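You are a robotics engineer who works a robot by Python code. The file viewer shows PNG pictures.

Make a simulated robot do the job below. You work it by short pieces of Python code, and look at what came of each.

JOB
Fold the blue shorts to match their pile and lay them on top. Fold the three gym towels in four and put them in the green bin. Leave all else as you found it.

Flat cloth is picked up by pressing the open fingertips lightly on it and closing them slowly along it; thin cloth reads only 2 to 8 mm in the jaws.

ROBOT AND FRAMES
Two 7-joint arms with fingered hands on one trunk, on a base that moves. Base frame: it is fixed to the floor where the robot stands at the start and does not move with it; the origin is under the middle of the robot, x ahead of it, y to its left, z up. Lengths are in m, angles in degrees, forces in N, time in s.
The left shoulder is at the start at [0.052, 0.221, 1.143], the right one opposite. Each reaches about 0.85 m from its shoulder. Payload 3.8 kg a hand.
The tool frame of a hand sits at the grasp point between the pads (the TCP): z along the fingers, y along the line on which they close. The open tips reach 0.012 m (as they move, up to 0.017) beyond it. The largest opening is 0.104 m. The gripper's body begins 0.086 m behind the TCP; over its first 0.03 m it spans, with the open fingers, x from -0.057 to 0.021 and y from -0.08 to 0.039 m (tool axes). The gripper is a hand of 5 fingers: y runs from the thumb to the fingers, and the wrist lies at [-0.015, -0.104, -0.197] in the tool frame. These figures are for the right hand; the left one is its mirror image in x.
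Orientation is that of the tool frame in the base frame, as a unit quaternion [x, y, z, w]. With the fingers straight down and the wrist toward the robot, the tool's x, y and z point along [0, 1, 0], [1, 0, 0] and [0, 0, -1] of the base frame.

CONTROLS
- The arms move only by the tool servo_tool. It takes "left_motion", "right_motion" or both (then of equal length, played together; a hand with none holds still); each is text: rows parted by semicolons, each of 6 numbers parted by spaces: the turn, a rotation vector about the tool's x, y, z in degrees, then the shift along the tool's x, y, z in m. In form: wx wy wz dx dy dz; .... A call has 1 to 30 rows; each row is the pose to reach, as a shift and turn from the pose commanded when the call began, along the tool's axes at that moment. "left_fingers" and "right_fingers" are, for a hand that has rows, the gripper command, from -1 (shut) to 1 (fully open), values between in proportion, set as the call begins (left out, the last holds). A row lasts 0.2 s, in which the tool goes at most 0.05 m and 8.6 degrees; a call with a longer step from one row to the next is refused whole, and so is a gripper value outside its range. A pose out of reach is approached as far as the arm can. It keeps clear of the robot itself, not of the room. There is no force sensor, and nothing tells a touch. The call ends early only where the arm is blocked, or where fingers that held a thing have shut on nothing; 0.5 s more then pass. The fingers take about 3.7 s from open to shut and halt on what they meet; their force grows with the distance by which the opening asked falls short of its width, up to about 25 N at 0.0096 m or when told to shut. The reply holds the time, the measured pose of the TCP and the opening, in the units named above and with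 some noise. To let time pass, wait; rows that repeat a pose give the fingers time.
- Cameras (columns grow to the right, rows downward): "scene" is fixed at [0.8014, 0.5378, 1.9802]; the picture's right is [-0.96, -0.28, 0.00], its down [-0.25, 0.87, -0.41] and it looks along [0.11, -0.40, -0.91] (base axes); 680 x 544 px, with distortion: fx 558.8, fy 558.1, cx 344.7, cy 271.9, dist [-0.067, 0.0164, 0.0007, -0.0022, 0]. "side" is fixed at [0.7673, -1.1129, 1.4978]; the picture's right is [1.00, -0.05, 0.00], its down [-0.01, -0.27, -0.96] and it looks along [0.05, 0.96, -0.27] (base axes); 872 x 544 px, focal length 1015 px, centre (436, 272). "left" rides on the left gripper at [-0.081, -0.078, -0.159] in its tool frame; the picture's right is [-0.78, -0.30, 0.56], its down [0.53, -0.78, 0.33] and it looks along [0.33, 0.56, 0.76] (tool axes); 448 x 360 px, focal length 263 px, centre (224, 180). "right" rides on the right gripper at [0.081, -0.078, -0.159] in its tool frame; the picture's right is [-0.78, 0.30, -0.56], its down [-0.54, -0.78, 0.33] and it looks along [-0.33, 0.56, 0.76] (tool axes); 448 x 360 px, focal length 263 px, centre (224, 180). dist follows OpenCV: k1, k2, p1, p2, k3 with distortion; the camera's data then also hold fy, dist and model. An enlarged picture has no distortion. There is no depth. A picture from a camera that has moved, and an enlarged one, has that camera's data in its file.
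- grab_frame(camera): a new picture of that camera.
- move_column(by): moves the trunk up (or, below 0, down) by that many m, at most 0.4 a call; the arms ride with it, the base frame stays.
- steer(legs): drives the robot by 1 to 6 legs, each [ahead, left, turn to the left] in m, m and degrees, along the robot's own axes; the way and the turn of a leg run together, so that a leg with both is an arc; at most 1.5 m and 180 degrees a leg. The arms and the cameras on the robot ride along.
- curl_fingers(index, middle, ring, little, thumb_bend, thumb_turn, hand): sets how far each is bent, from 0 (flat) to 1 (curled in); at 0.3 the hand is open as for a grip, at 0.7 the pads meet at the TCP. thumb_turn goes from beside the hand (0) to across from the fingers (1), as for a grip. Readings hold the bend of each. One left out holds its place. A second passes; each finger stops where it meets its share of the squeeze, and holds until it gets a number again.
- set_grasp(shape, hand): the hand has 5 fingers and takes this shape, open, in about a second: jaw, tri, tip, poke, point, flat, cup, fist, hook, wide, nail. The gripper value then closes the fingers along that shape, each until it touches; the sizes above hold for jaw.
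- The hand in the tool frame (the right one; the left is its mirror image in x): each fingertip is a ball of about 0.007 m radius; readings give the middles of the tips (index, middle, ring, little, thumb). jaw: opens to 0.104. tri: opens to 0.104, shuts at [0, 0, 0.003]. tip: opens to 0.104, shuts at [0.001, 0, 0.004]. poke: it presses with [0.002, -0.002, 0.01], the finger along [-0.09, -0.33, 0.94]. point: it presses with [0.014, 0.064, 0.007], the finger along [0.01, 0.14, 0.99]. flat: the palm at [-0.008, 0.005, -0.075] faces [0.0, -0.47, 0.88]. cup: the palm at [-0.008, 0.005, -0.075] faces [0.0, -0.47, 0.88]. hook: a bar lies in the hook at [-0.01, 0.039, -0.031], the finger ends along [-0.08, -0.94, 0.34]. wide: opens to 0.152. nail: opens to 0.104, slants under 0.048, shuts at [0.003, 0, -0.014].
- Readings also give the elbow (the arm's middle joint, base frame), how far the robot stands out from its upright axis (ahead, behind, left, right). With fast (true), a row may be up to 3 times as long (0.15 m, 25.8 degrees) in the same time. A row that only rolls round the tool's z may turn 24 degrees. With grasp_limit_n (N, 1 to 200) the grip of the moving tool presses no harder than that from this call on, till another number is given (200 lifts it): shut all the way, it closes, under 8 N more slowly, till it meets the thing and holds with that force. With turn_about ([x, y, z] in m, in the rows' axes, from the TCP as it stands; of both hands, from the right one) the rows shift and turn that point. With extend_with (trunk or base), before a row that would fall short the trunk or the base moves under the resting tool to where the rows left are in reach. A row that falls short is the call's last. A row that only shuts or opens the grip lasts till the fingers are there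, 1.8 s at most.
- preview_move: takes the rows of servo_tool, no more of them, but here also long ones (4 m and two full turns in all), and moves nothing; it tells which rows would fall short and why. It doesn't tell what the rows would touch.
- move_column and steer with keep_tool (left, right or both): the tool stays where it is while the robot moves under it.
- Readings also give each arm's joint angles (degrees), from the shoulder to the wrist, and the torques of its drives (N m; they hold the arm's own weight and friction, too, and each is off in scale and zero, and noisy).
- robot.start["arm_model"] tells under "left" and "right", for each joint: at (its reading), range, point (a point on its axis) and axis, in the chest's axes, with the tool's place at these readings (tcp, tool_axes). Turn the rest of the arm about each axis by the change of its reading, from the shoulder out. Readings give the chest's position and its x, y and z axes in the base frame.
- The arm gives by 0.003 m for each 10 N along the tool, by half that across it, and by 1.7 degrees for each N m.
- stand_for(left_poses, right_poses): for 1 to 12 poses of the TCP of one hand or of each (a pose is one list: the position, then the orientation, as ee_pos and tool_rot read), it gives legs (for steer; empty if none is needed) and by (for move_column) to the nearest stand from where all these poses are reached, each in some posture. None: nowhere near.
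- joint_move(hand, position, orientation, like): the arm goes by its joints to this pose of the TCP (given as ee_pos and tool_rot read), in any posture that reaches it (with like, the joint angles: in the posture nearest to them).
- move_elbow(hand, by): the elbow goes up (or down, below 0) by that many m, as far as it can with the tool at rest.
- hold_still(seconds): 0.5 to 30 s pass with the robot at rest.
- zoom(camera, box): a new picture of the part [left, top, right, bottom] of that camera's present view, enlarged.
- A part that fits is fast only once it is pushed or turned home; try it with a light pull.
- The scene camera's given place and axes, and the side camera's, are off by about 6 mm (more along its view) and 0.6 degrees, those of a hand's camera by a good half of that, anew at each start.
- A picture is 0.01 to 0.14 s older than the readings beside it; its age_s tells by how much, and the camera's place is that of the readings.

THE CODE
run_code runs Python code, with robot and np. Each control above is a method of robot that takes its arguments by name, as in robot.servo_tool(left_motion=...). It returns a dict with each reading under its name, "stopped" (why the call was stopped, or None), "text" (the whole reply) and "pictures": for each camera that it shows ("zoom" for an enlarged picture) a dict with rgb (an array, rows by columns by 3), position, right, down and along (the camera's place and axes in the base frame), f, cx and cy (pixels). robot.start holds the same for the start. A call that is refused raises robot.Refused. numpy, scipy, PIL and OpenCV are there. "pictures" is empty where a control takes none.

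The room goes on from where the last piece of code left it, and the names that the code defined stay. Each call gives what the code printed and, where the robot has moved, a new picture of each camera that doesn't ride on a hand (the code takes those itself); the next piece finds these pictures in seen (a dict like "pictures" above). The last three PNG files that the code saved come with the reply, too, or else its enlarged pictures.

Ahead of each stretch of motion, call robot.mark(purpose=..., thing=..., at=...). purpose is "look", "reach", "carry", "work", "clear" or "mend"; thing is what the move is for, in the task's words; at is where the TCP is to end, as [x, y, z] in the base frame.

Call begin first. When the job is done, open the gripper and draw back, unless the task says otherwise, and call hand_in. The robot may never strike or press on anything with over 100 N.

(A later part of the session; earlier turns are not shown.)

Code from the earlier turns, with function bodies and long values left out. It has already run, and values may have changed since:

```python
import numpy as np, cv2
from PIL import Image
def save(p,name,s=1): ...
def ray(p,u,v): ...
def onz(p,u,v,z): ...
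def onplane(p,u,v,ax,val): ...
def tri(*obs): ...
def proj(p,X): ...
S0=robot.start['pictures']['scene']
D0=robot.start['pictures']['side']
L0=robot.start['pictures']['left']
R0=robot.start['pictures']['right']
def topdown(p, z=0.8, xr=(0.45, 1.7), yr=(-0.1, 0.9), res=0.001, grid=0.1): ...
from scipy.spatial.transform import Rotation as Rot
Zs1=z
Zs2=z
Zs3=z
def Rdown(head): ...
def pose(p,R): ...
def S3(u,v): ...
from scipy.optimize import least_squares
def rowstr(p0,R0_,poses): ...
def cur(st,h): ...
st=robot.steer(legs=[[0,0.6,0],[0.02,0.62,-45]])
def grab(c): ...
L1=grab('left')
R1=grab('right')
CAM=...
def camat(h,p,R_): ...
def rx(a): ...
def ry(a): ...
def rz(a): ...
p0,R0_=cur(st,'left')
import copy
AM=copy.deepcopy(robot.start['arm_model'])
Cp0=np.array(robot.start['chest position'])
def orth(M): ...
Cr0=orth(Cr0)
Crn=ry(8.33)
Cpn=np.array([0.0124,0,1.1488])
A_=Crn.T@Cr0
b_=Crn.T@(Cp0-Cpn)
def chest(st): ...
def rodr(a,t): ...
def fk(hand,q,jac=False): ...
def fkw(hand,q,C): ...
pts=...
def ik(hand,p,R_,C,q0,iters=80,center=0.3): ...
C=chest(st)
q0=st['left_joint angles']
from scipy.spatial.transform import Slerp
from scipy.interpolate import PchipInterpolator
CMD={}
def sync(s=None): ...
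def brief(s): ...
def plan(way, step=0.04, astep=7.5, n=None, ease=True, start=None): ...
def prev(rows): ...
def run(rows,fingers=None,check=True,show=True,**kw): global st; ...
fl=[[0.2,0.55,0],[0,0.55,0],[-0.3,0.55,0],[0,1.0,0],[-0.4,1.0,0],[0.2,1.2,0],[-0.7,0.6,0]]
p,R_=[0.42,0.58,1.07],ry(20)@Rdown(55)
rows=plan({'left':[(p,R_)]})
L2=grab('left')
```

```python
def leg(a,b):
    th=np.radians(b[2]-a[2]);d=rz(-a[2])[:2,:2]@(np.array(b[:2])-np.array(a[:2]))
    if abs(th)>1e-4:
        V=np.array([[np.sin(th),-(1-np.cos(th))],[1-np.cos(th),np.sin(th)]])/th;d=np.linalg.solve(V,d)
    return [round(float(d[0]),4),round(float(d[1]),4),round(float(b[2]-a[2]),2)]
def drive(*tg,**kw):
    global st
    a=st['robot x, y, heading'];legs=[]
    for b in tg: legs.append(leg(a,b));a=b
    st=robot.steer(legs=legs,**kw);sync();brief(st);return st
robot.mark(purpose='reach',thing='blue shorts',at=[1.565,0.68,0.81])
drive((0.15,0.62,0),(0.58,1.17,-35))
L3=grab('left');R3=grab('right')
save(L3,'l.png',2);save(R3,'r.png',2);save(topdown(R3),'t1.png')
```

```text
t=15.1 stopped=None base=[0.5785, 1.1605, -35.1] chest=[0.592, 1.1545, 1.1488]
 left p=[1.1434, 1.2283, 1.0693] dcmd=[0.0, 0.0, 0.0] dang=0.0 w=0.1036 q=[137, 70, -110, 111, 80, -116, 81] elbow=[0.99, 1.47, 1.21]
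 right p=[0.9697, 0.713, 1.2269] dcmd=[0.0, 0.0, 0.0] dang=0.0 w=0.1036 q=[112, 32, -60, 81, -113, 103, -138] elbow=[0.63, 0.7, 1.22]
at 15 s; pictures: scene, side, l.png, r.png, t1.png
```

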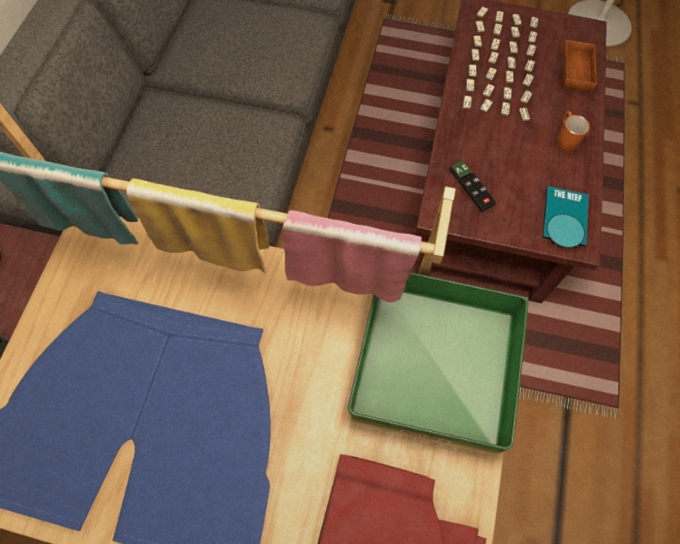

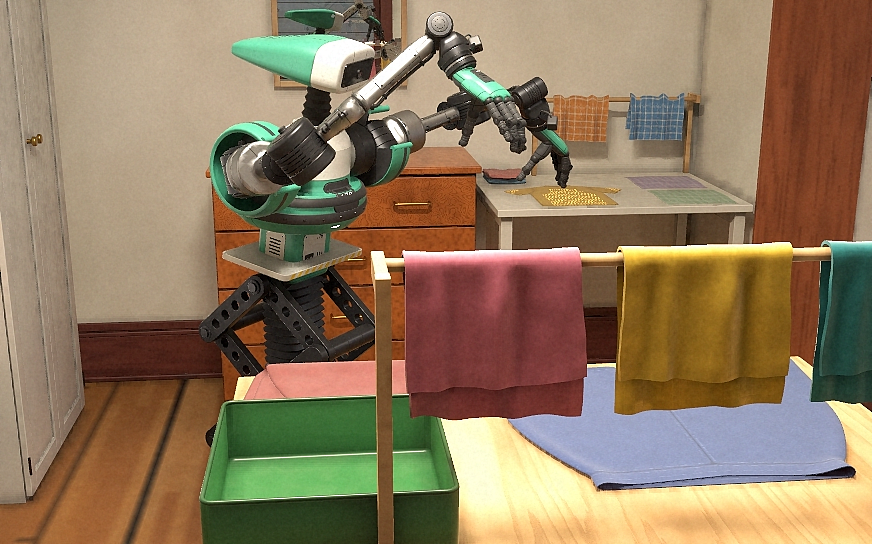

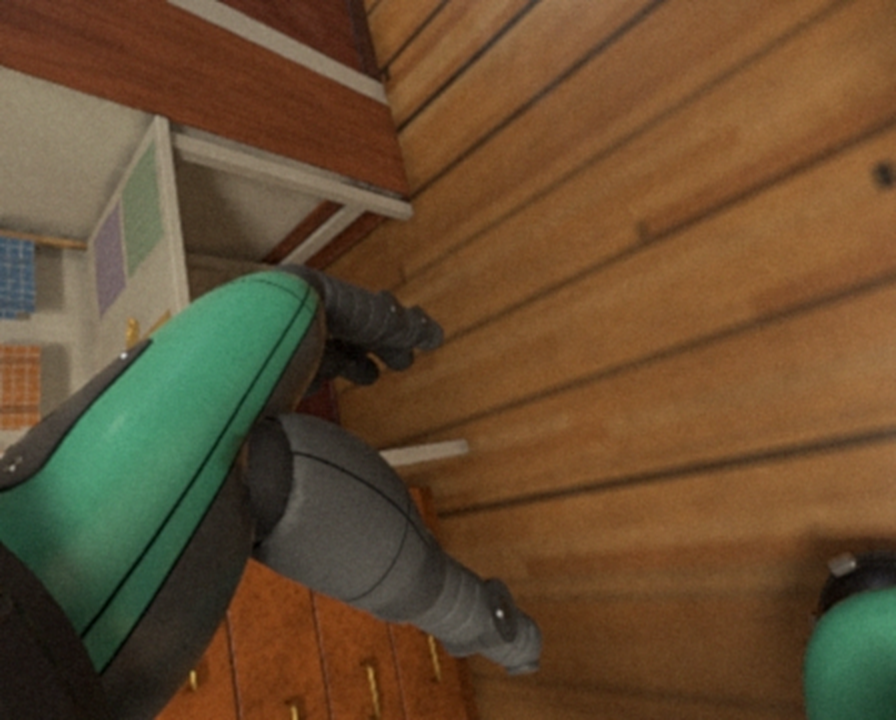

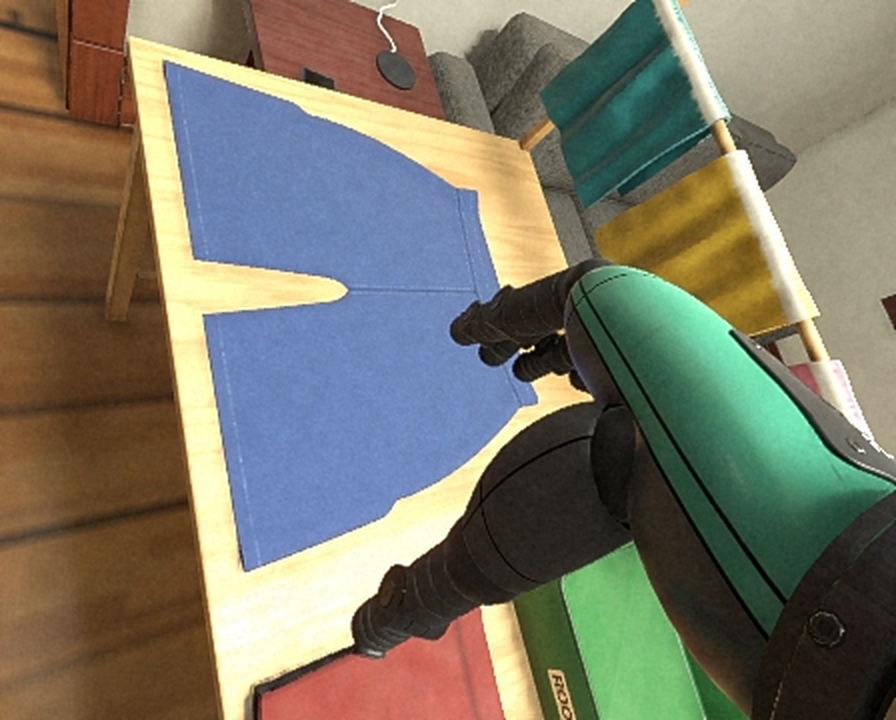

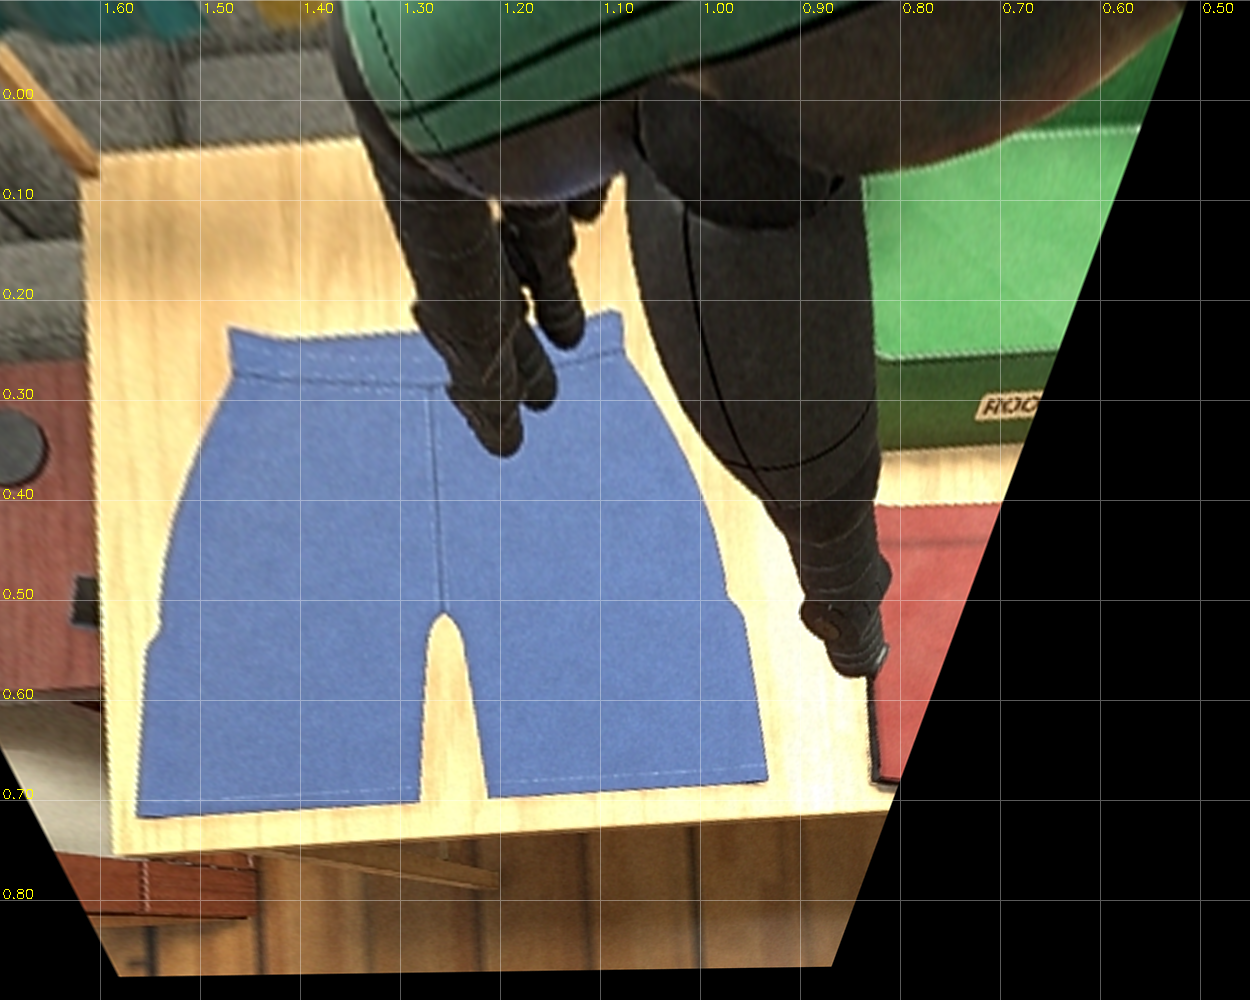

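```python
def m2p(p,c,r,z=0.8): return proj(p,[1.7-c/1000,-0.1+r/1000,z])[0]+0.5
OBS=[]
def add(view,cam,d,z=0.8):
    for k,(c,r) in d.items(): OBS.append((view,cam,k,m2p(view,c,r,z)))
add(S0,'scene',dict(seam=(419,377),crotch=(432,608),hif=(407,800),hin=(476,796),wn=(614,306),wf=(215,325),notch=(1073,582),pw=(854,515)))
add(L0,'left',dict(crotch=(431,595),hof=(108,801),hif=(395,787),hon=(750,776),tff=(85,836),tnf=(1198,783),wn=(615,295),wf=(192,312),notch=(1064,582),pw=(843,514)))
add(R1,'right',dict(wf=(231,337),wn=(628,312),seam=(440,383),tnb=(1166,77),pw=(856,527)))
add(R3,'right',dict(wf=(229,326),wn=(621,310),seam=(432,387),crotch=(444,612),hof=(137,817),hif=(420,801),hin=(488,798),hon=(767,781),tff=(113,854)))
add(D0,'side',dict(seam=(436,372),tnf=(1206,774),tff=(122,828)))
def addpx(view,cam,d,s=2):
    for k,(u,v) in d.items(): OBS.append((view,cam,k,np.array([u,v])/s))
addpx(L1,'left',dict(crotch=(445,148),hof=(339,131),hif=(370,203),hin=(378,225),tff=(327,137),wn=(641,75),pw=(584,268),notch=(618,431)))
addpx(L2,'left',dict(tnf=(616,279)))
addpx(R1,'right',dict(post=(556,255)));addpx(R0,'right',dict(post=(302,42)));addpx(S0,'scene',dict(post=(898,386)));addpx(D0,'side',dict(post=(381,277)),1)
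def S3a(u,v): return proj(S0,np.array(ray(Zs3,u/2,v/2)).sum(0))[0]
def Dz(Z,u,v): return proj(D0,np.array(ray(Z,u,v)).sum(0))[0]
for k,a,b in [('pfn',(1182,826),(Zs1,240,490)),('pff',(857,769),(Zs1,662,485)),('yfn',(793,747),(Zs2,236,477)),('tfn',(421,662),(Zs2,720,448)),('rp',(1283,678),(Zs1,178,111))]:
    if k!='pfn': OBS.append((S0,'scene',k,S3a(*a)))
    OBS.append((D0,'side',k,Dz(*b)))
addpx(R1,'right',dict(pfn=(313,274)));addpx(R0,'right',dict(pfn=(107,131)))
addpx(R3,'right',dict(tfn=(590,207)))
COR={c:np.zeros(6) for c in('scene','side','left','right')}
def corr(p,c,x=None):
    x=COR[c] if x is None else x
    M=np.array([p['right'],p['down'],p['along']],float).T;M2=M@Rot.from_rotvec(x[:3]).as_matrix()
    q=dict(p);q['position']=np.array(p['position'])+M@x[3:];q['right'],q['down'],q['along']=M2.T;return q
def bundle(flat={'crotch':0.004,'hif':0.004,'hin':0.004,'hof':0.005,'hon':0.005,'tff':0,'tnf':0,'tnb':0,'seam':0.005}):
    names=sorted({o[2] for o in OBS});cams=list(COR)
    X0=[]
    for n in names:
        ob=[(o[0],*o[3]) for o in OBS if o[2]==n]
        X0.append(tri(*ob)[0] if len(ob)>1 else onz(*ob[0],0.8))
    sig={'scene':(0.6,0.005),'side':(0.6,0.005),'left':(0.35,0.003),'right':(0.35,0.003)}
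    def res(x):
        r=[]
        for v,c,n,uv in OBS:
            i=cams.index(c);X=x[25+3*names.index(n):][:3]
            dist=np.linalg.norm(X-v['position']);s=np.hypot(0.8,0.002*v['f']/dist)
            r+=list((proj(corr(v,c,x[6*i:6*i+6]),X)[0]-uv)/s)
        for i,c in enumerate(cams): r+=list(x[6*i:6*i+3]/np.radians(sig[c][0]))+list(x[6*i+3:6*i+6]/sig[c][1])
        for n,dz in flat.items():
            if n in names: r.append((x[25+3*names.index(n)+2]-x[24]-dz)/0.002)
        return np.array(r)
    s=least_squares(res,np.r_[np.zeros(24),0.8,np.ravel(X0)],loss='soft_l1',x_scale=0.01)
    for i,c in enumerate(cams): COR[c]=s.x[6*i:6*i+6];print(c,np.degrees(COR[c][:3]).round(2),(COR[c][3:]*1000).round(1))
    cov=np.linalg.inv(s.jac.T@s.jac);print('table z',s.x[24].round(4),'+-',np.sqrt(cov[24,24]).round(4),'rms',np.sqrt((s.fun**2).mean()).round(2))
    return {n:s.x[25+3*i:28+3*i] for i,n in enumerate(names)}
PT=bundle()
for k,v in PT.items(): print(k,v.round(4))
```

```text
scene [ 0.11  0.37 -0.24] [0.4 0.  3.2]
side [ 0.12 -0.02 -0.19] [ 2.6 -1.8 -0.9]
left [-0.58 -0.18 -0.46] [-1.6 -0.5  2.6]
right [0.17 0.48 0.16] [ 1.6  1.4 -1.1]
table z 0.7999 +- 0.0046 rms 0.42
crotch [1.2543 0.5043 0.8037]
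hif [1.2794 0.6931 0.8038]
hin [1.2107 0.6903 0.8035]
hof [1.5622 0.7083 0.8048]
hon [0.9322 0.676  0.8053]
notch [0.6217 0.4765 0.819 ]
pff [1.0306 0.1328 0.9503]
pfn [0.8034 0.1127 0.9621]
post [ 0.7681 -0.0022  1.1847]
pw [0.8365 0.4121 0.8203]
rp [0.7706 0.1002 1.172 ]
seam [1.2678 0.2749 0.8044]
tff [1.5892 0.7455 0.8008]
tfn [1.3487 0.1449 0.962 ]
tnb [ 0.5364 -0.0292  0.7999]
tnf [0.4945 0.6823 0.8002]
wf [1.462  0.2262 0.8161]
wn [1.0745 0.2038 0.8069]
yfn [1.0763 0.1315 0.9549]
at 15 s; pictures: none, as the robot has not moved
```

```python
def Cof(b,dz=0,fwd=0,pitch=8.33):
    return np.array([b[0],b[1],0])+rz(b[2])@np.array([0.0124+fwd,0,1.1488+dz]),rz(b[2])@ry(pitch)
def segd(a,b,c,d,n=8):
    A=a+np.linspace(0,1,n)[:,None]*(b-a);B=c+np.linspace(0,1,n)[:,None]*(d-c)
    return np.sqrt(((A[:,None]-B[None])**2).sum(2)).min()
def chain(h,pts,p,R_):
    cam=np.array(p)+R_@CAM[h][0];kn=np.array(p)+R_@np.array([0,0,-0.08])
    return [(pts[1],pts[3]),(pts[3],pts[5]),(pts[5],kn),(kn,np.array(p)),(kn,cam)]
QN={'left':[70,35,-45,95,80,-60,40],'right':[70,35,-45,95,-100,60,-140]}
def evalstand(b,poses,q0=None,**kw):
    C=Cof(b,**kw);out={};ch={}
    for h,(p,R_) in poses.items():
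        q,err,mg,pts=ik(h,p,R_,C,(q0 or QN)[h],iters=60);ch[h]=chain(h,pts,p,R_)
        ax0=C[0]+np.array([0,0,-0.28]);ax1=C[0]+np.array([0,0,0.1])
        out[h]=dict(q=q.round(0),err=round(err,3),mg=mg.min().round(0),body=round(min(segd(*s,ax0,ax1) for s in ch[h][1:]),2),ez=pts[3][2].round(2),d=np.linalg.norm(pts[5]-pts[1]).round(3))
    if len(ch)==2: out['aa']=round(min(segd(*a,*c) for a in ch['left'] for c in ch['right']),2)
    return out
def edge(x): return 0.697+0.053*(x-0.51)
def showst(b,o): print(np.round(b,2).tolist(),' | '.join('%s q=%s e=%.3f mg=%d body=%.2f ez=%.2f d=%.2f'%(h[0],o[h]['q'].astype(int).tolist(),o[h]['err'],o[h]['mg'],o[h]['body'],o[h]['ez'],o[h]['d']) for h in('left','right') if h in o),'aa',o.get('aa'))
print('start')
for th in(-40,-55,-70):
    for bx in(1.2,1.3,1.4):
        b=(bx,edge(bx)+0.27,th);showst(b,evalstand(b,{'left':([1.54,0.69,0.81],Rdown(-135)),'right':([1.452,0.255,0.81],Rdown(-30))}))
print('end')
for th in(-40,-55,-70):
    for bx in(0.8,0.9,1.0):
        b=(bx,edge(bx)+0.27,th);showst(b,evalstand(b,{'left':([0.955,0.66,0.83],Rdown(-150)),'right':([1.095,0.235,0.83],Rdown(-30))}))
```

```text
start
[1.2, 1.0, -40.0] l q=[60, 27, -64, 91, 82, -69, -44] e=0.000 mg=46 body=0.38 ez=0.99 d=0.48 | r q=[77, 49, -76, 51, -92, 43, -170] e=0.095 mg=2 body=0.49 ez=1.07 d=0.59 aa 0.35
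[1.3, 1.01, -40.0] l q=[60, 23, -71, 102, 73, -64, -28] e=0.000 mg=42 body=0.30 ez=0.98 d=0.44 | r q=[62, 64, -60, 65, -92, 45, -170] e=0.113 mg=2 body=0.50 ez=1.07 d=0.56 aa 0.35
[1.4, 1.01, -40.0] l q=[61, 15, -79, 106, 62, -63, -11] e=0.000 mg=38 body=0.24 ez=0.97 d=0.42 | r q=[34, 72, -28, 69, -88, 49, -170] e=0.160 mg=2 body=0.51 ez=1.06 d=0.54 aa 0.3
[1.2, 1.0, -55.0] l q=[51, 49, -55, 106, 82, -63, -38] e=0.000 mg=38 body=0.38 ez=1.00 d=0.42 | r q=[83, 11, -64, 11, -94, 45, -170] e=0.190 mg=2 body=0.41 ez=1.08 d=0.62 aa 0.35
[1.3, 1.01, -55.0] l q=[53, 43, -64, 115, 70, -61, -19] e=0.000 mg=29 body=0.30 ez=0.99 d=0.38 | r q=[77, 34, -68, 39, -92, 49, -170] e=0.162 mg=2 body=0.46 ez=1.06 d=0.60 aa 0.35
[1.4, 1.01, -55.0] l q=[56, 32, -74, 118, 56, -62, -2] e=0.000 mg=26 body=0.24 ez=0.97 d=0.37 | r q=[69, 48, -58, 51, -91, 52, -170] e=0.181 mg=2 body=0.48 ez=1.05 d=0.58 aa 0.34
[1.2, 1.0, -70.0] l q=[35, 75, -45, 119, 89, -49, -34] e=0.000 mg=25 body=0.38 ez=1.07 d=0.37 | r q=[82, -5, -68, 11, -94, 39, -170] e=0.218 mg=2 body=0.36 ez=1.07 d=0.62 aa 0.35
[1.3, 1.01, -70.0] l q=[42, 65, -55, 127, 69, -52, -11] e=0.000 mg=17 body=0.30 ez=1.03 d=0.33 | r q=[83, 3, -62, 11, -93, 46, -170] e=0.231 mg=2 body=0.39 ez=1.08 d=0.62 aa 0.35
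[1.4, 1.01, -70.0] l q=[49, 50, -67, 130, 51, -59, 8] e=0.000 mg=14 body=0.24 ez=0.99 d=0.32 | r q=[82, 13, -56, 12, -92, 52, -170] e=0.266 mg=2 body=0.42 ez=1.08 d=0.62 aa 0.33
end
[0.8, 0.98, -40.0] l q=[63, 13, -75, 101, 76, -69, -32] e=0.000 mg=36 body=0.27 ez=0.98 d=0.44 | r q=[82, 41, -77, 42, -92, 45, -170] e=0.098 mg=2 body=0.47 ez=1.08 d=0.60 aa 0.29
[0.9, 0.99, -40.0] l q=[66, 3, -84, 101, 69, -63, -17] e=0.000 mg=26 body=0.22 ez=0.99 d=0.44 | r q=[73, 60, -70, 62, -92, 46, -170] e=0.096 mg=2 body=0.50 ez=1.08 d=0.56 aa 0.24
[1.0, 0.99, -40.0] l q=[65, -12, -90, 95, 62, -62, -6] e=0.000 mg=11 body=0.22 ez=0.99 d=0.46 | r q=[49, 71, -43, 70, -91, 49, -170] e=0.132 mg=2 body=0.51 ez=1.07 d=0.54 aa 0.18
[0.8, 0.98, -55.0] l q=[58, 31, -69, 114, 72, -67, -23] e=0.000 mg=30 body=0.27 ez=0.98 d=0.39 | r q=[85, 8, -67, 12, -95, 44, -170] e=0.172 mg=2 body=0.40 ez=1.09 d=0.62 aa 0.25
[0.9, 0.99, -55.0] l q=[62, 18, -78, 112, 62, -65, -8] e=0.000 mg=32 body=0.22 ez=0.98 d=0.40 | r q=[82, 25, -69, 29, -92, 50, -170] e=0.164 mg=2 body=0.44 ez=1.08 d=0.61 aa 0.24
[1.0, 0.99, -55.0] l q=[66, 2, -87, 105, 56, -63, 5] e=0.000 mg=25 body=0.22 ez=0.99 d=0.43 | r q=[75, 44, -65, 50, -91, 52, -170] e=0.160 mg=2 body=0.48 ez=1.06 d=0.59 aa 0.2
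[0.8, 0.98, -70.0] l q=[50, 51, -61, 127, 69, -62, -15] e=0.000 mg=17 body=0.27 ez=1.00 d=0.33 | r q=[82, -2, -74, 22, -99, 36, -170] e=0.178 mg=2 body=0.37 ez=1.07 d=0.62 aa 0.24
[0.9, 0.99, -70.0] l q=[56, 34, -73, 124, 56, -64, 1] e=0.000 mg=20 body=0.22 ez=0.98 d=0.34 | r q=[84, 2, -66, 16, -95, 44, -170] e=0.201 mg=2 body=0.38 ez=1.08 d=0.62 aa 0.22
[1.0, 0.99, -70.0] l q=[62, 16, -81, 115, 48, -66, 14] e=0.000 mg=29 body=0.21 ez=0.98 d=0.38 | r q=[85, 8, -58, 11, -93, 52, -170] e=0.246 mg=2 body=0.40 ez=1.09 d=0.62 aa 0.18
at 15 s; pictures: none, as the robot has not moved
```

```python
QN={'left':[70,35,-45,95,80,-60,40],'right':[70,35,-45,95,80,-60,40]}
print('start')
for th in(-45,-60,-75):
    for bx in(1.25,1.33,1.42):
        b=(bx,edge(bx)+0.27,th);showst(b,evalstand(b,{'left':([1.54,0.685,0.81],Rdown(-140)),'right':([1.445,0.25,0.81],Rdown(-35))}))
print('end')
for th in(-45,-60,-75):
    for bx in(0.85,0.93,1.0):
        b=(bx,edge(bx)+0.27,th);showst(b,evalstand(b,{'left':([0.955,0.655,0.83],Rdown(-160)),'right':([1.09,0.23,0.83],Rdown(-30))}))
z=robot.zoom(camera='side',box=[170,180,430,460])['pictures']['zoom'];save(z,'z1.png');Zr=z
```

```text
start
[1.25, 1.01, -45.0] l q=[58, 31, -64, 99, 80, -68, -40] e=0.000 mg=45 body=0.35 ez=0.98 d=0.45 | r q=[64, 46, -50, 55, 70, -51, -10] e=0.000 mg=53 body=0.47 ez=1.04 d=0.58 aa 0.35
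[1.33, 1.01, -45.0] l q=[59, 26, -71, 105, 72, -65, -27] e=0.000 mg=39 body=0.29 ez=0.98 d=0.43 | r q=[55, 58, -45, 65, 77, -50, -14] e=0.000 mg=63 body=0.49 ez=1.04 d=0.56 aa 0.35
[1.42, 1.02, -45.0] l q=[61, 17, -79, 107, 63, -63, -12] e=0.000 mg=37 body=0.24 ez=0.97 d=0.42 | r q=[44, 69, -40, 69, 89, -47, -23] e=0.000 mg=67 body=0.51 ez=1.06 d=0.54 aa 0.3
[1.25, 1.01, -60.0] l q=[48, 52, -56, 113, 80, -62, -33] e=0.000 mg=31 body=0.35 ez=1.00 d=0.39 | r q=[84, 6, -57, 6, 79, -46, -37] e=0.008 mg=4 body=0.40 ez=1.09 d=0.62 aa 0.35
[1.33, 1.01, -60.0] l q=[52, 45, -64, 118, 69, -61, -19] e=0.000 mg=26 body=0.29 ez=0.99 d=0.37 | r q=[73, 29, -54, 40, 74, -52, -26] e=0.000 mg=38 body=0.45 ez=1.04 d=0.60 aa 0.35
[1.42, 1.02, -60.0] l q=[56, 33, -73, 119, 57, -62, -3] e=0.000 mg=25 body=0.24 ez=0.97 d=0.37 | r q=[66, 41, -49, 50, 78, -55, -30] e=0.000 mg=48 body=0.47 ez=1.03 d=0.59 aa 0.34
[1.25, 1.01, -75.0] l q=[33, 78, -46, 125, 86, -46, -29] e=0.000 mg=19 body=0.35 ez=1.08 d=0.34 | r q=[82, -11, -63, 4, 79, -42, -36] e=0.076 mg=2 body=0.34 ez=1.08 d=0.62 aa 0.35
[1.33, 1.01, -75.0] l q=[40, 67, -55, 130, 68, -51, -10] e=0.000 mg=14 body=0.29 ez=1.04 d=0.32 | r q=[83, -3, -59, 6, 82, -47, -44] e=0.042 mg=4 body=0.37 ez=1.08 d=0.62 aa 0.34
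[1.42, 1.02, -75.0] l q=[47, 52, -66, 131, 52, -58, 7] e=0.000 mg=13 body=0.24 ez=0.99 d=0.31 | r q=[81, 9, -56, 16, 82, -52, -47] e=0.019 mg=14 body=0.41 ez=1.07 d=0.62 aa 0.33
end
[0.85, 0.99, -45.0] l q=[63, 11, -76, 100, 77, -70, -35] e=0.000 mg=34 body=0.26 ez=0.98 d=0.44 | r q=[71, 38, -51, 45, 72, -53, -19] e=0.000 mg=43 body=0.46 ez=1.05 d=0.60 aa 0.26
[0.93, 0.99, -45.0] l q=[67, 1, -84, 98, 74, -64, -24] e=0.000 mg=24 body=0.23 ez=0.99 d=0.45 | r q=[62, 51, -47, 59, 76, -54, -19] e=0.000 mg=57 body=0.48 ez=1.04 d=0.57 aa 0.24
[1.0, 0.99, -45.0] l q=[68, -9, -89, 93, 70, -62, -17] e=0.000 mg=14 body=0.23 ez=1.00 d=0.47 | r q=[54, 61, -42, 65, 83, -54, -24] e=0.000 mg=61 body=0.50 ez=1.05 d=0.56 aa 0.19
[0.85, 0.99, -60.0] l q=[59, 28, -70, 113, 73, -68, -26] e=0.000 mg=31 body=0.26 ez=0.98 d=0.39 | r q=[86, 3, -58, 5, 80, -47, -39] e=0.032 mg=3 body=0.39 ez=1.09 d=0.62 aa 0.22
[0.93, 0.99, -60.0] l q=[62, 17, -78, 110, 66, -66, -15] e=0.000 mg=34 body=0.23 ez=0.98 d=0.41 | r q=[80, 18, -54, 23, 77, -54, -37] e=0.000 mg=21 body=0.43 ez=1.07 d=0.62 aa 0.21
[1.0, 0.99, -60.0] l q=[65, 5, -83, 104, 62, -63, -7] e=0.000 mg=28 body=0.22 ez=0.99 d=0.43 | r q=[73, 32, -51, 41, 78, -57, -34] e=0.000 mg=39 body=0.45 ez=1.05 d=0.60 aa 0.2
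[0.85, 0.99, -75.0] l q=[51, 47, -63, 126, 70, -63, -18] e=0.000 mg=18 body=0.26 ez=0.99 d=0.34 | r q=[83, -14, -63, 4, 79, -42, -38] e=0.101 mg=2 body=0.33 ez=1.08 d=0.62 aa 0.2
[0.93, 0.99, -75.0] l q=[57, 33, -72, 122, 61, -65, -6] e=0.000 mg=22 body=0.23 ez=0.98 d=0.35 | r q=[85, -7, -59, 4, 82, -47, -46] e=0.062 mg=2 body=0.36 ez=1.09 d=0.62 aa 0.19
[1.0, 0.99, -75.0] l q=[61, 21, -78, 115, 56, -65, 3] e=0.000 mg=29 body=0.22 ez=0.98 d=0.38 | r q=[84, 2, -59, 10, 85, -51, -49] e=0.035 mg=8 body=0.39 ez=1.09 d=0.62 aa 0.17
at 15 s; pictures: z1.png
```

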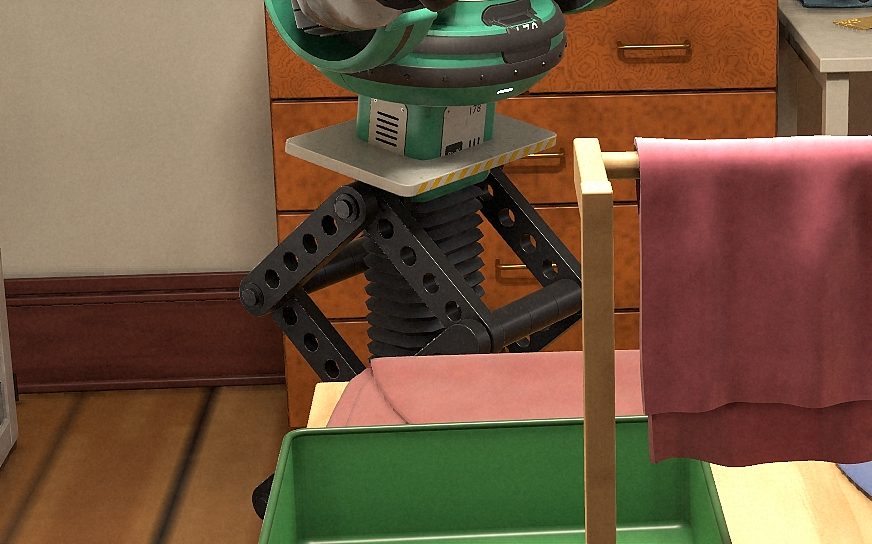

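```python
def toW(b,p): return np.array([b[0],b[1],0])+rz(b[2])@np.array(p)
b=st['robot x, y, heading'];C=chest(st)
qa=np.array(st['right_joint angles'])
for pr,yaw in (([0.56,-0.30,1.0],15),([0.58,-0.30,1.05],15),([0.55,-0.32,1.1],15),([0.6,-0.28,1.0],0)):
    p=toW(b,pr);R_=Rdown(b[2]+yaw)
    q,err,mg,_=ik('right',p,R_,C,[80,35,-50,80,75,-75,10])
    P=np.array([fkw('right',qa+(q-qa)*t,C)[0] for t in np.linspace(0,1,11)])
    a=P[0];d=(P[-1]-a);tt=np.clip((P-a)@d/(d@d),0,1)
    print(pr,q.round(0),err.round(4),'dev',np.linalg.norm(P-a-tt[:,None]*d,axis=1).max().round(3),'min y',P[:,1].min().round(2),'z',P[:,2].min().round(2),P[:,2].max().round(2))
```

```text
[0.56, -0.3, 1.0] [ 69.  66. -46. 104.  72. -73.  16.] 0.0 dev 0.205 min y 0.5 z 1.0 1.43
[0.58, -0.3, 1.05] [ 77.  60. -46.  96.  73. -81.  13.] 0.0 dev 0.248 min y 0.49 z 1.05 1.47
[0.55, -0.32, 1.1] [ 83.  65. -45.  98.  79. -85.  13.] 0.0 dev 0.281 min y 0.48 z 1.1 1.51
[0.6, -0.28, 1.0] [ 75.  57. -52.  98.  59. -79.  34.] 0.0 dev 0.217 min y 0.52 z 1.0 1.43
at 15 s; pictures: none, as the robot has not moved
```

```python
def Rt(head,tilt=0): return Rdown(head)@rx(-tilt)   # tilt>0: fingers point forward (along tool y of the upright pose)
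print(Rt(0,30)[:,2])
p=toW(b,[0.58,-0.31,0.98]);R_=Rt(b[2]+15,15)
q,err,mg,_=ik('right',p,R_,C,[70,50,-50,90,75,-60,10])
P=np.array([fkw('right',qa+(q-qa)*t,C)[0] for t in np.linspace(0,1,11)])
a=P[0];d=(P[-1]-a);tt=np.clip((P-a)@d/(d@d),0,1)
print(q.round(0),err,'dev',np.linalg.norm(P-a-tt[:,None]*d,axis=1).max().round(3))
robot.mark(purpose='reach',thing='blue shorts',at=[1.445,0.26,0.815])
try:
    st=robot.joint_move(hand='right',position=[float(v) for v in p],orientation=[float(v) for v in Rot.from_matrix(R_).as_quat()],like=[float(v) for v in q])
    sync();brief(st)
except robot.Refused as e: print('refused',e)
```

```text
[ 0.5        0.        -0.8660254]
[ 59.  75. -46. 109.  68. -48.  19.] 2.275054671578621e-08 dev 0.152
t=19.7 stopped=None base=[0.5785, 1.1605, -35.1] chest=[0.5911, 1.1539, 1.1494]
 left p=[1.143, 1.2277, 1.0696] dcmd=[0.0, 0.0, 0.0] dang=0.0 w=0.1036 q=[136, 70, -110, 111, 80, -115, 82] elbow=[0.99, 1.47, 1.21]
 right p=[0.8749, 0.5729, 0.9792] dcmd=[0.0, 0.0, 0.0] dang=0.0 w=0.1040 q=[59, 75, -46, 108, 68, -48, 19] elbow=[0.41, 0.68, 1.1]
at 20 s; pictures: scene, side
```

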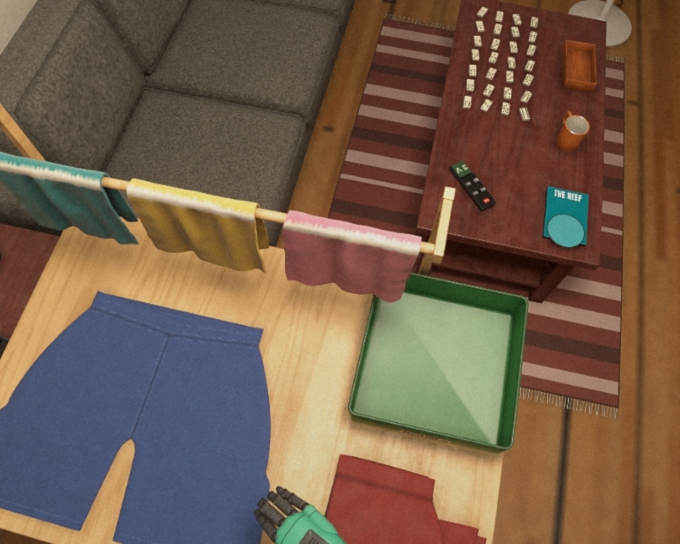

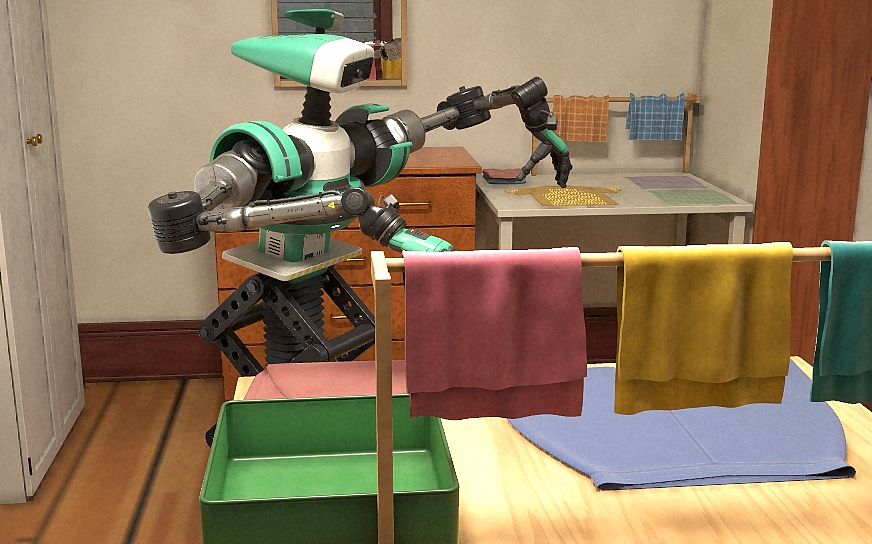

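```python
R4=grab('right');save(R4,'r0.png',2)
drive((1.245,1.008,-45))
L5=grab('left');R5=grab('right')
save(R5,'r.png',2)
```

```text
t=25.1 stopped=None base=[1.2442, 1.016, -43.6] chest=[1.2545, 1.0083, 1.1494]
 left p=[1.8112, 1.0, 1.0704] dcmd=[0.0, 0.0, 0.0] dang=0.0 w=0.1036 q=[136, 70, -110, 111, 80, -115, 82] elbow=[1.69, 1.26, 1.21]
 right p=[1.4495, 0.392, 0.98] dcmd=[0.0, 0.0, 0.0] dang=0.0 w=0.1040 q=[59, 75, -46, 108, 68, -48, 19] elbow=[1.0, 0.56, 1.1]
at 25 s; pictures: scene, side, r0.png, r.png
```

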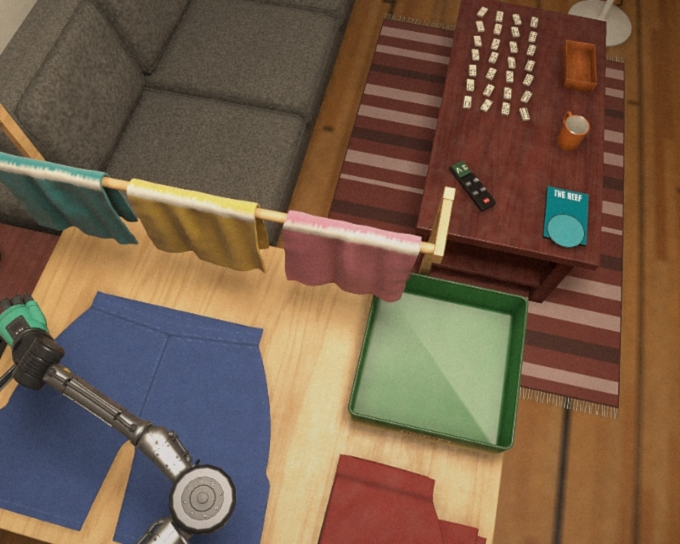

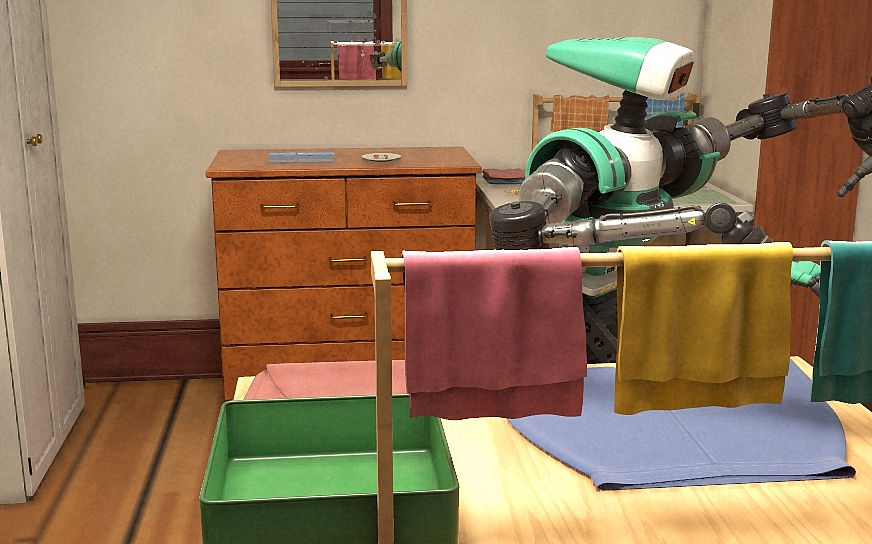

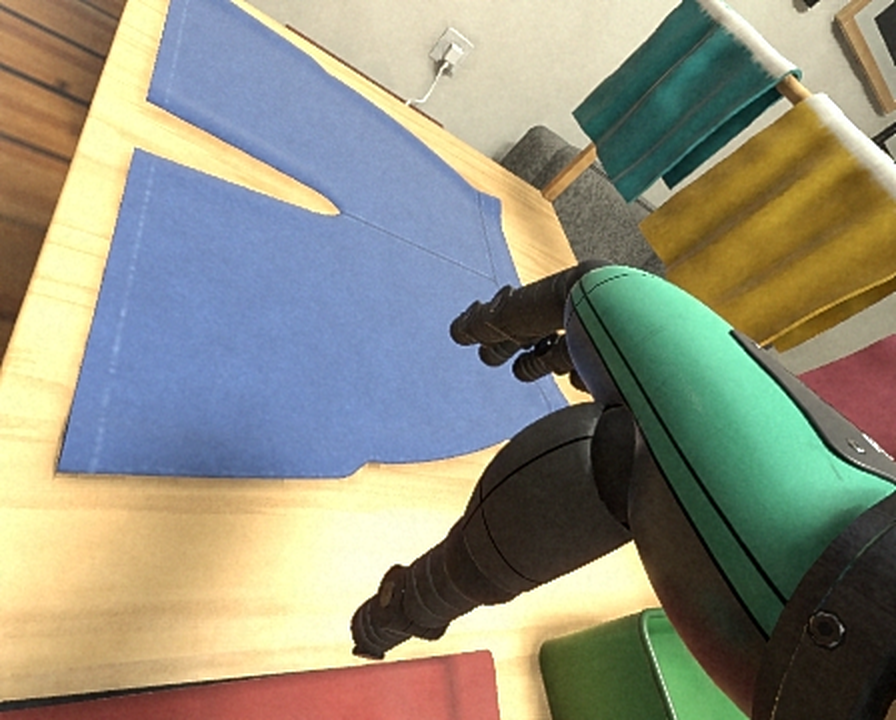

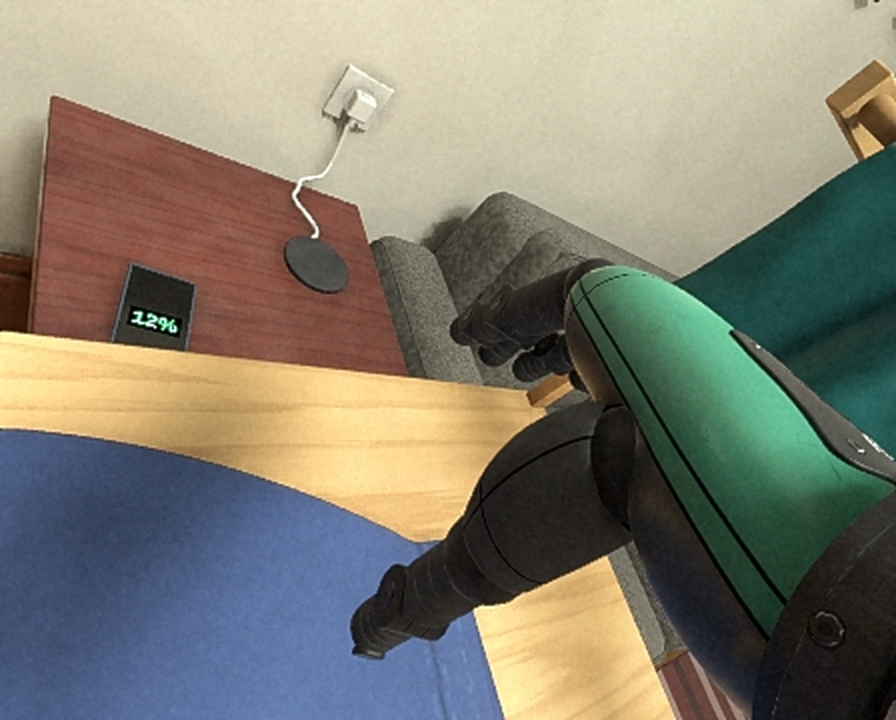

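```python
addpx(R4,'right',dict(hon=(57,472),hin=(135,149),hif=(147,100),crotch=(340,213),wf=(500,198),pw=(492,651),tfn=(626,200)))
PT=bundle()
for k in('wf','wn','hof','hon','crotch','seam','tff'): print(k,PT[k].round(4))
print('band corner',onz(corr(R5,'right'),207,270.5,0.81))
def gv(w): return float(np.clip(2*w/0.104-1,-1,1))
rows=plan({'left':[([1.70,0.80,1.0],Rdown(-70)),([1.545,0.68,0.87],Rdown(-160))],
           'right':[([1.447,0.33,0.94],Rt(-25,8)),([1.445,0.262,0.87],Rdown(-20))]})
print(len(rows['left']),prev(rows))
```

```text
scene [ 0.16  0.49 -0.34] [-0.5  0.4  7.9]
side [-0.09  0.02 -0.03] [ 1.9 -2.2 -1.6]
left [-0.66  0.09 -0.48] [-0.3 -0.4  4.2]
right [-0.14  0.54 -0.02] [ 0.7 -0.1  0.4]
table z 0.7922 +- 0.0034 rms 0.52
wf [1.4604 0.2231 0.8102]
wn [1.0728 0.2012 0.8036]
hof [1.5634 0.7063 0.7968]
hon [0.9298 0.6736 0.7976]
crotch [1.2537 0.5009 0.796 ]
seam [1.2675 0.2721 0.7977]
tff [1.5906 0.7436 0.7924]
band corner [1.46348759 0.27227737 0.81      ]
25 every row is in reach
at 25 s; pictures: scene, side
```

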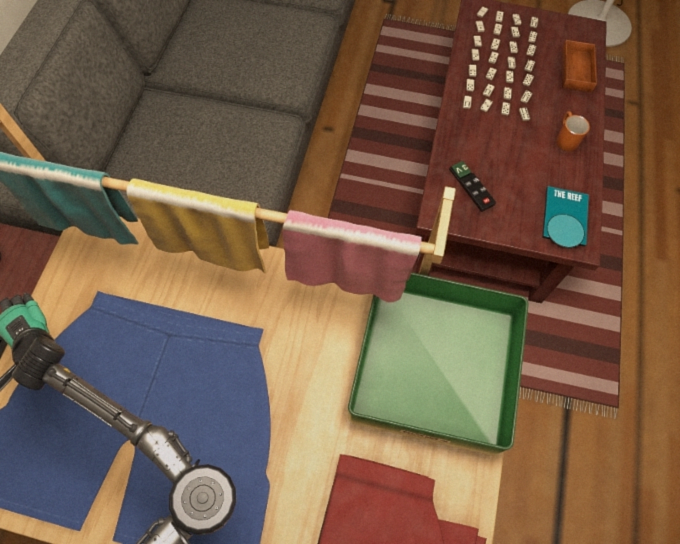

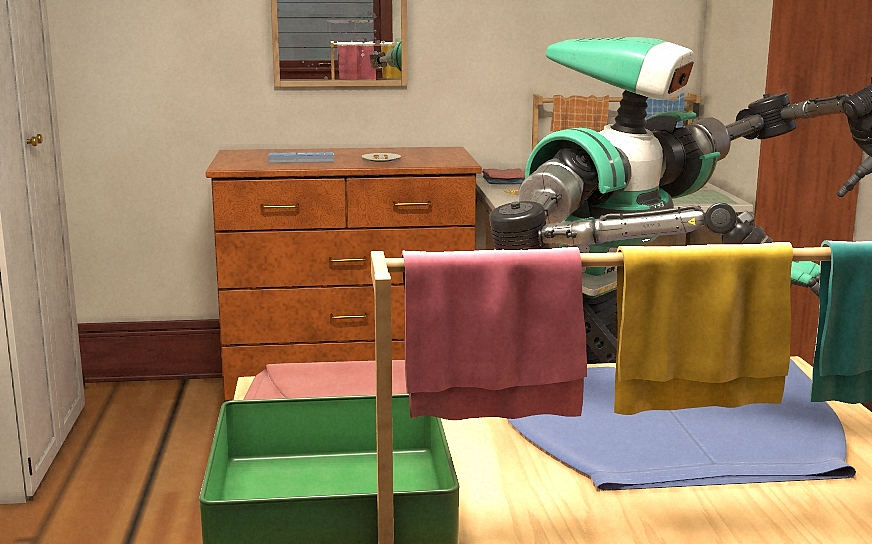

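```python
robot.mark(purpose='reach',thing='blue shorts',at=[1.445,0.262,0.815])
run(rows,fingers={'left':gv(0.042),'right':gv(0.042)},check=False)
for h in('left','right'): print(h,st[h+'_fingertips'],st[h+'_bend'],st[h+'_joint torques'])
L6=grab('left');R6=grab('right')
def tips(s,h):
    p,R_=cur(s,h);return p+np.array(s[h+'_fingertips'])@R_.T
def mark(p,cam,pts,name,s=2,r=3):
    im=np.ascontiguousarray(np.array(Image.fromarray(p['rgb']).resize((int(p['rgb'].shape[1]*s),int(p['rgb'].shape[0]*s)),Image.LANCZOS)))
    for u,v in proj(corr(p,cam),pts): 
        if abs(u)<5000 and abs(v)<5000: cv2.circle(im,(int(u*s),int(v*s)),r,(255,0,0),1)
    save(im,name)
mark(L6,'left',list(tips(st,'left'))+[PT[k] for k in('hof','hif','tff','crotch')],'l.png')
mark(R6,'right',list(tips(st,'right'))+[PT['wf']],'r.png')
```

```text
t=30.5 stopped=None base=[1.2443, 1.016, -43.6] chest=[1.2554, 1.0083, 1.1494]
 left p=[1.5452, 0.6807, 0.869] dcmd=[0.2, 0.7, -1.0] dang=0.2 w=0.0425 q=[94, 26, -96, 86, 120, -63, -66] elbow=[1.7, 1.02, 1.12]
 right p=[1.4465, 0.2618, 0.8694] dcmd=[1.5, -0.2, -0.6] dang=0.0 w=0.0425 q=[70, 47, -49, 52, 81, -61, -31] elbow=[1.14, 0.54, 1.06]
left [[-0.0059, 0.0282, 0.0045], [0.0111, 0.0282, 0.0029], [0.0276, 0.0295, -0.0005], [0.0426, 0.0306, -0.0119], [-0.0002, -0.0288, 0.0026]] [0.54, 0.54, 0.54, 0.54, 0.53, 1.0] [14.44, -0.3, 7.72, 1.85, 0.61, 0.35, 0.03]
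right [[0.006, 0.0276, 0.0038], [-0.0113, 0.0279, 0.0046], [-0.0271, 0.0293, -0.0007], [-0.0423, 0.031, -0.0118], [0.0003, -0.0287, 0.0033]] [0.54, 0.54, 0.54, 0.54, 0.53, 1.0] [12.6, 5.52, 6.34, 3.71, 0.22, 0.76, 0.08]
at 30 s; pictures: scene, side, l.png, r.png
```

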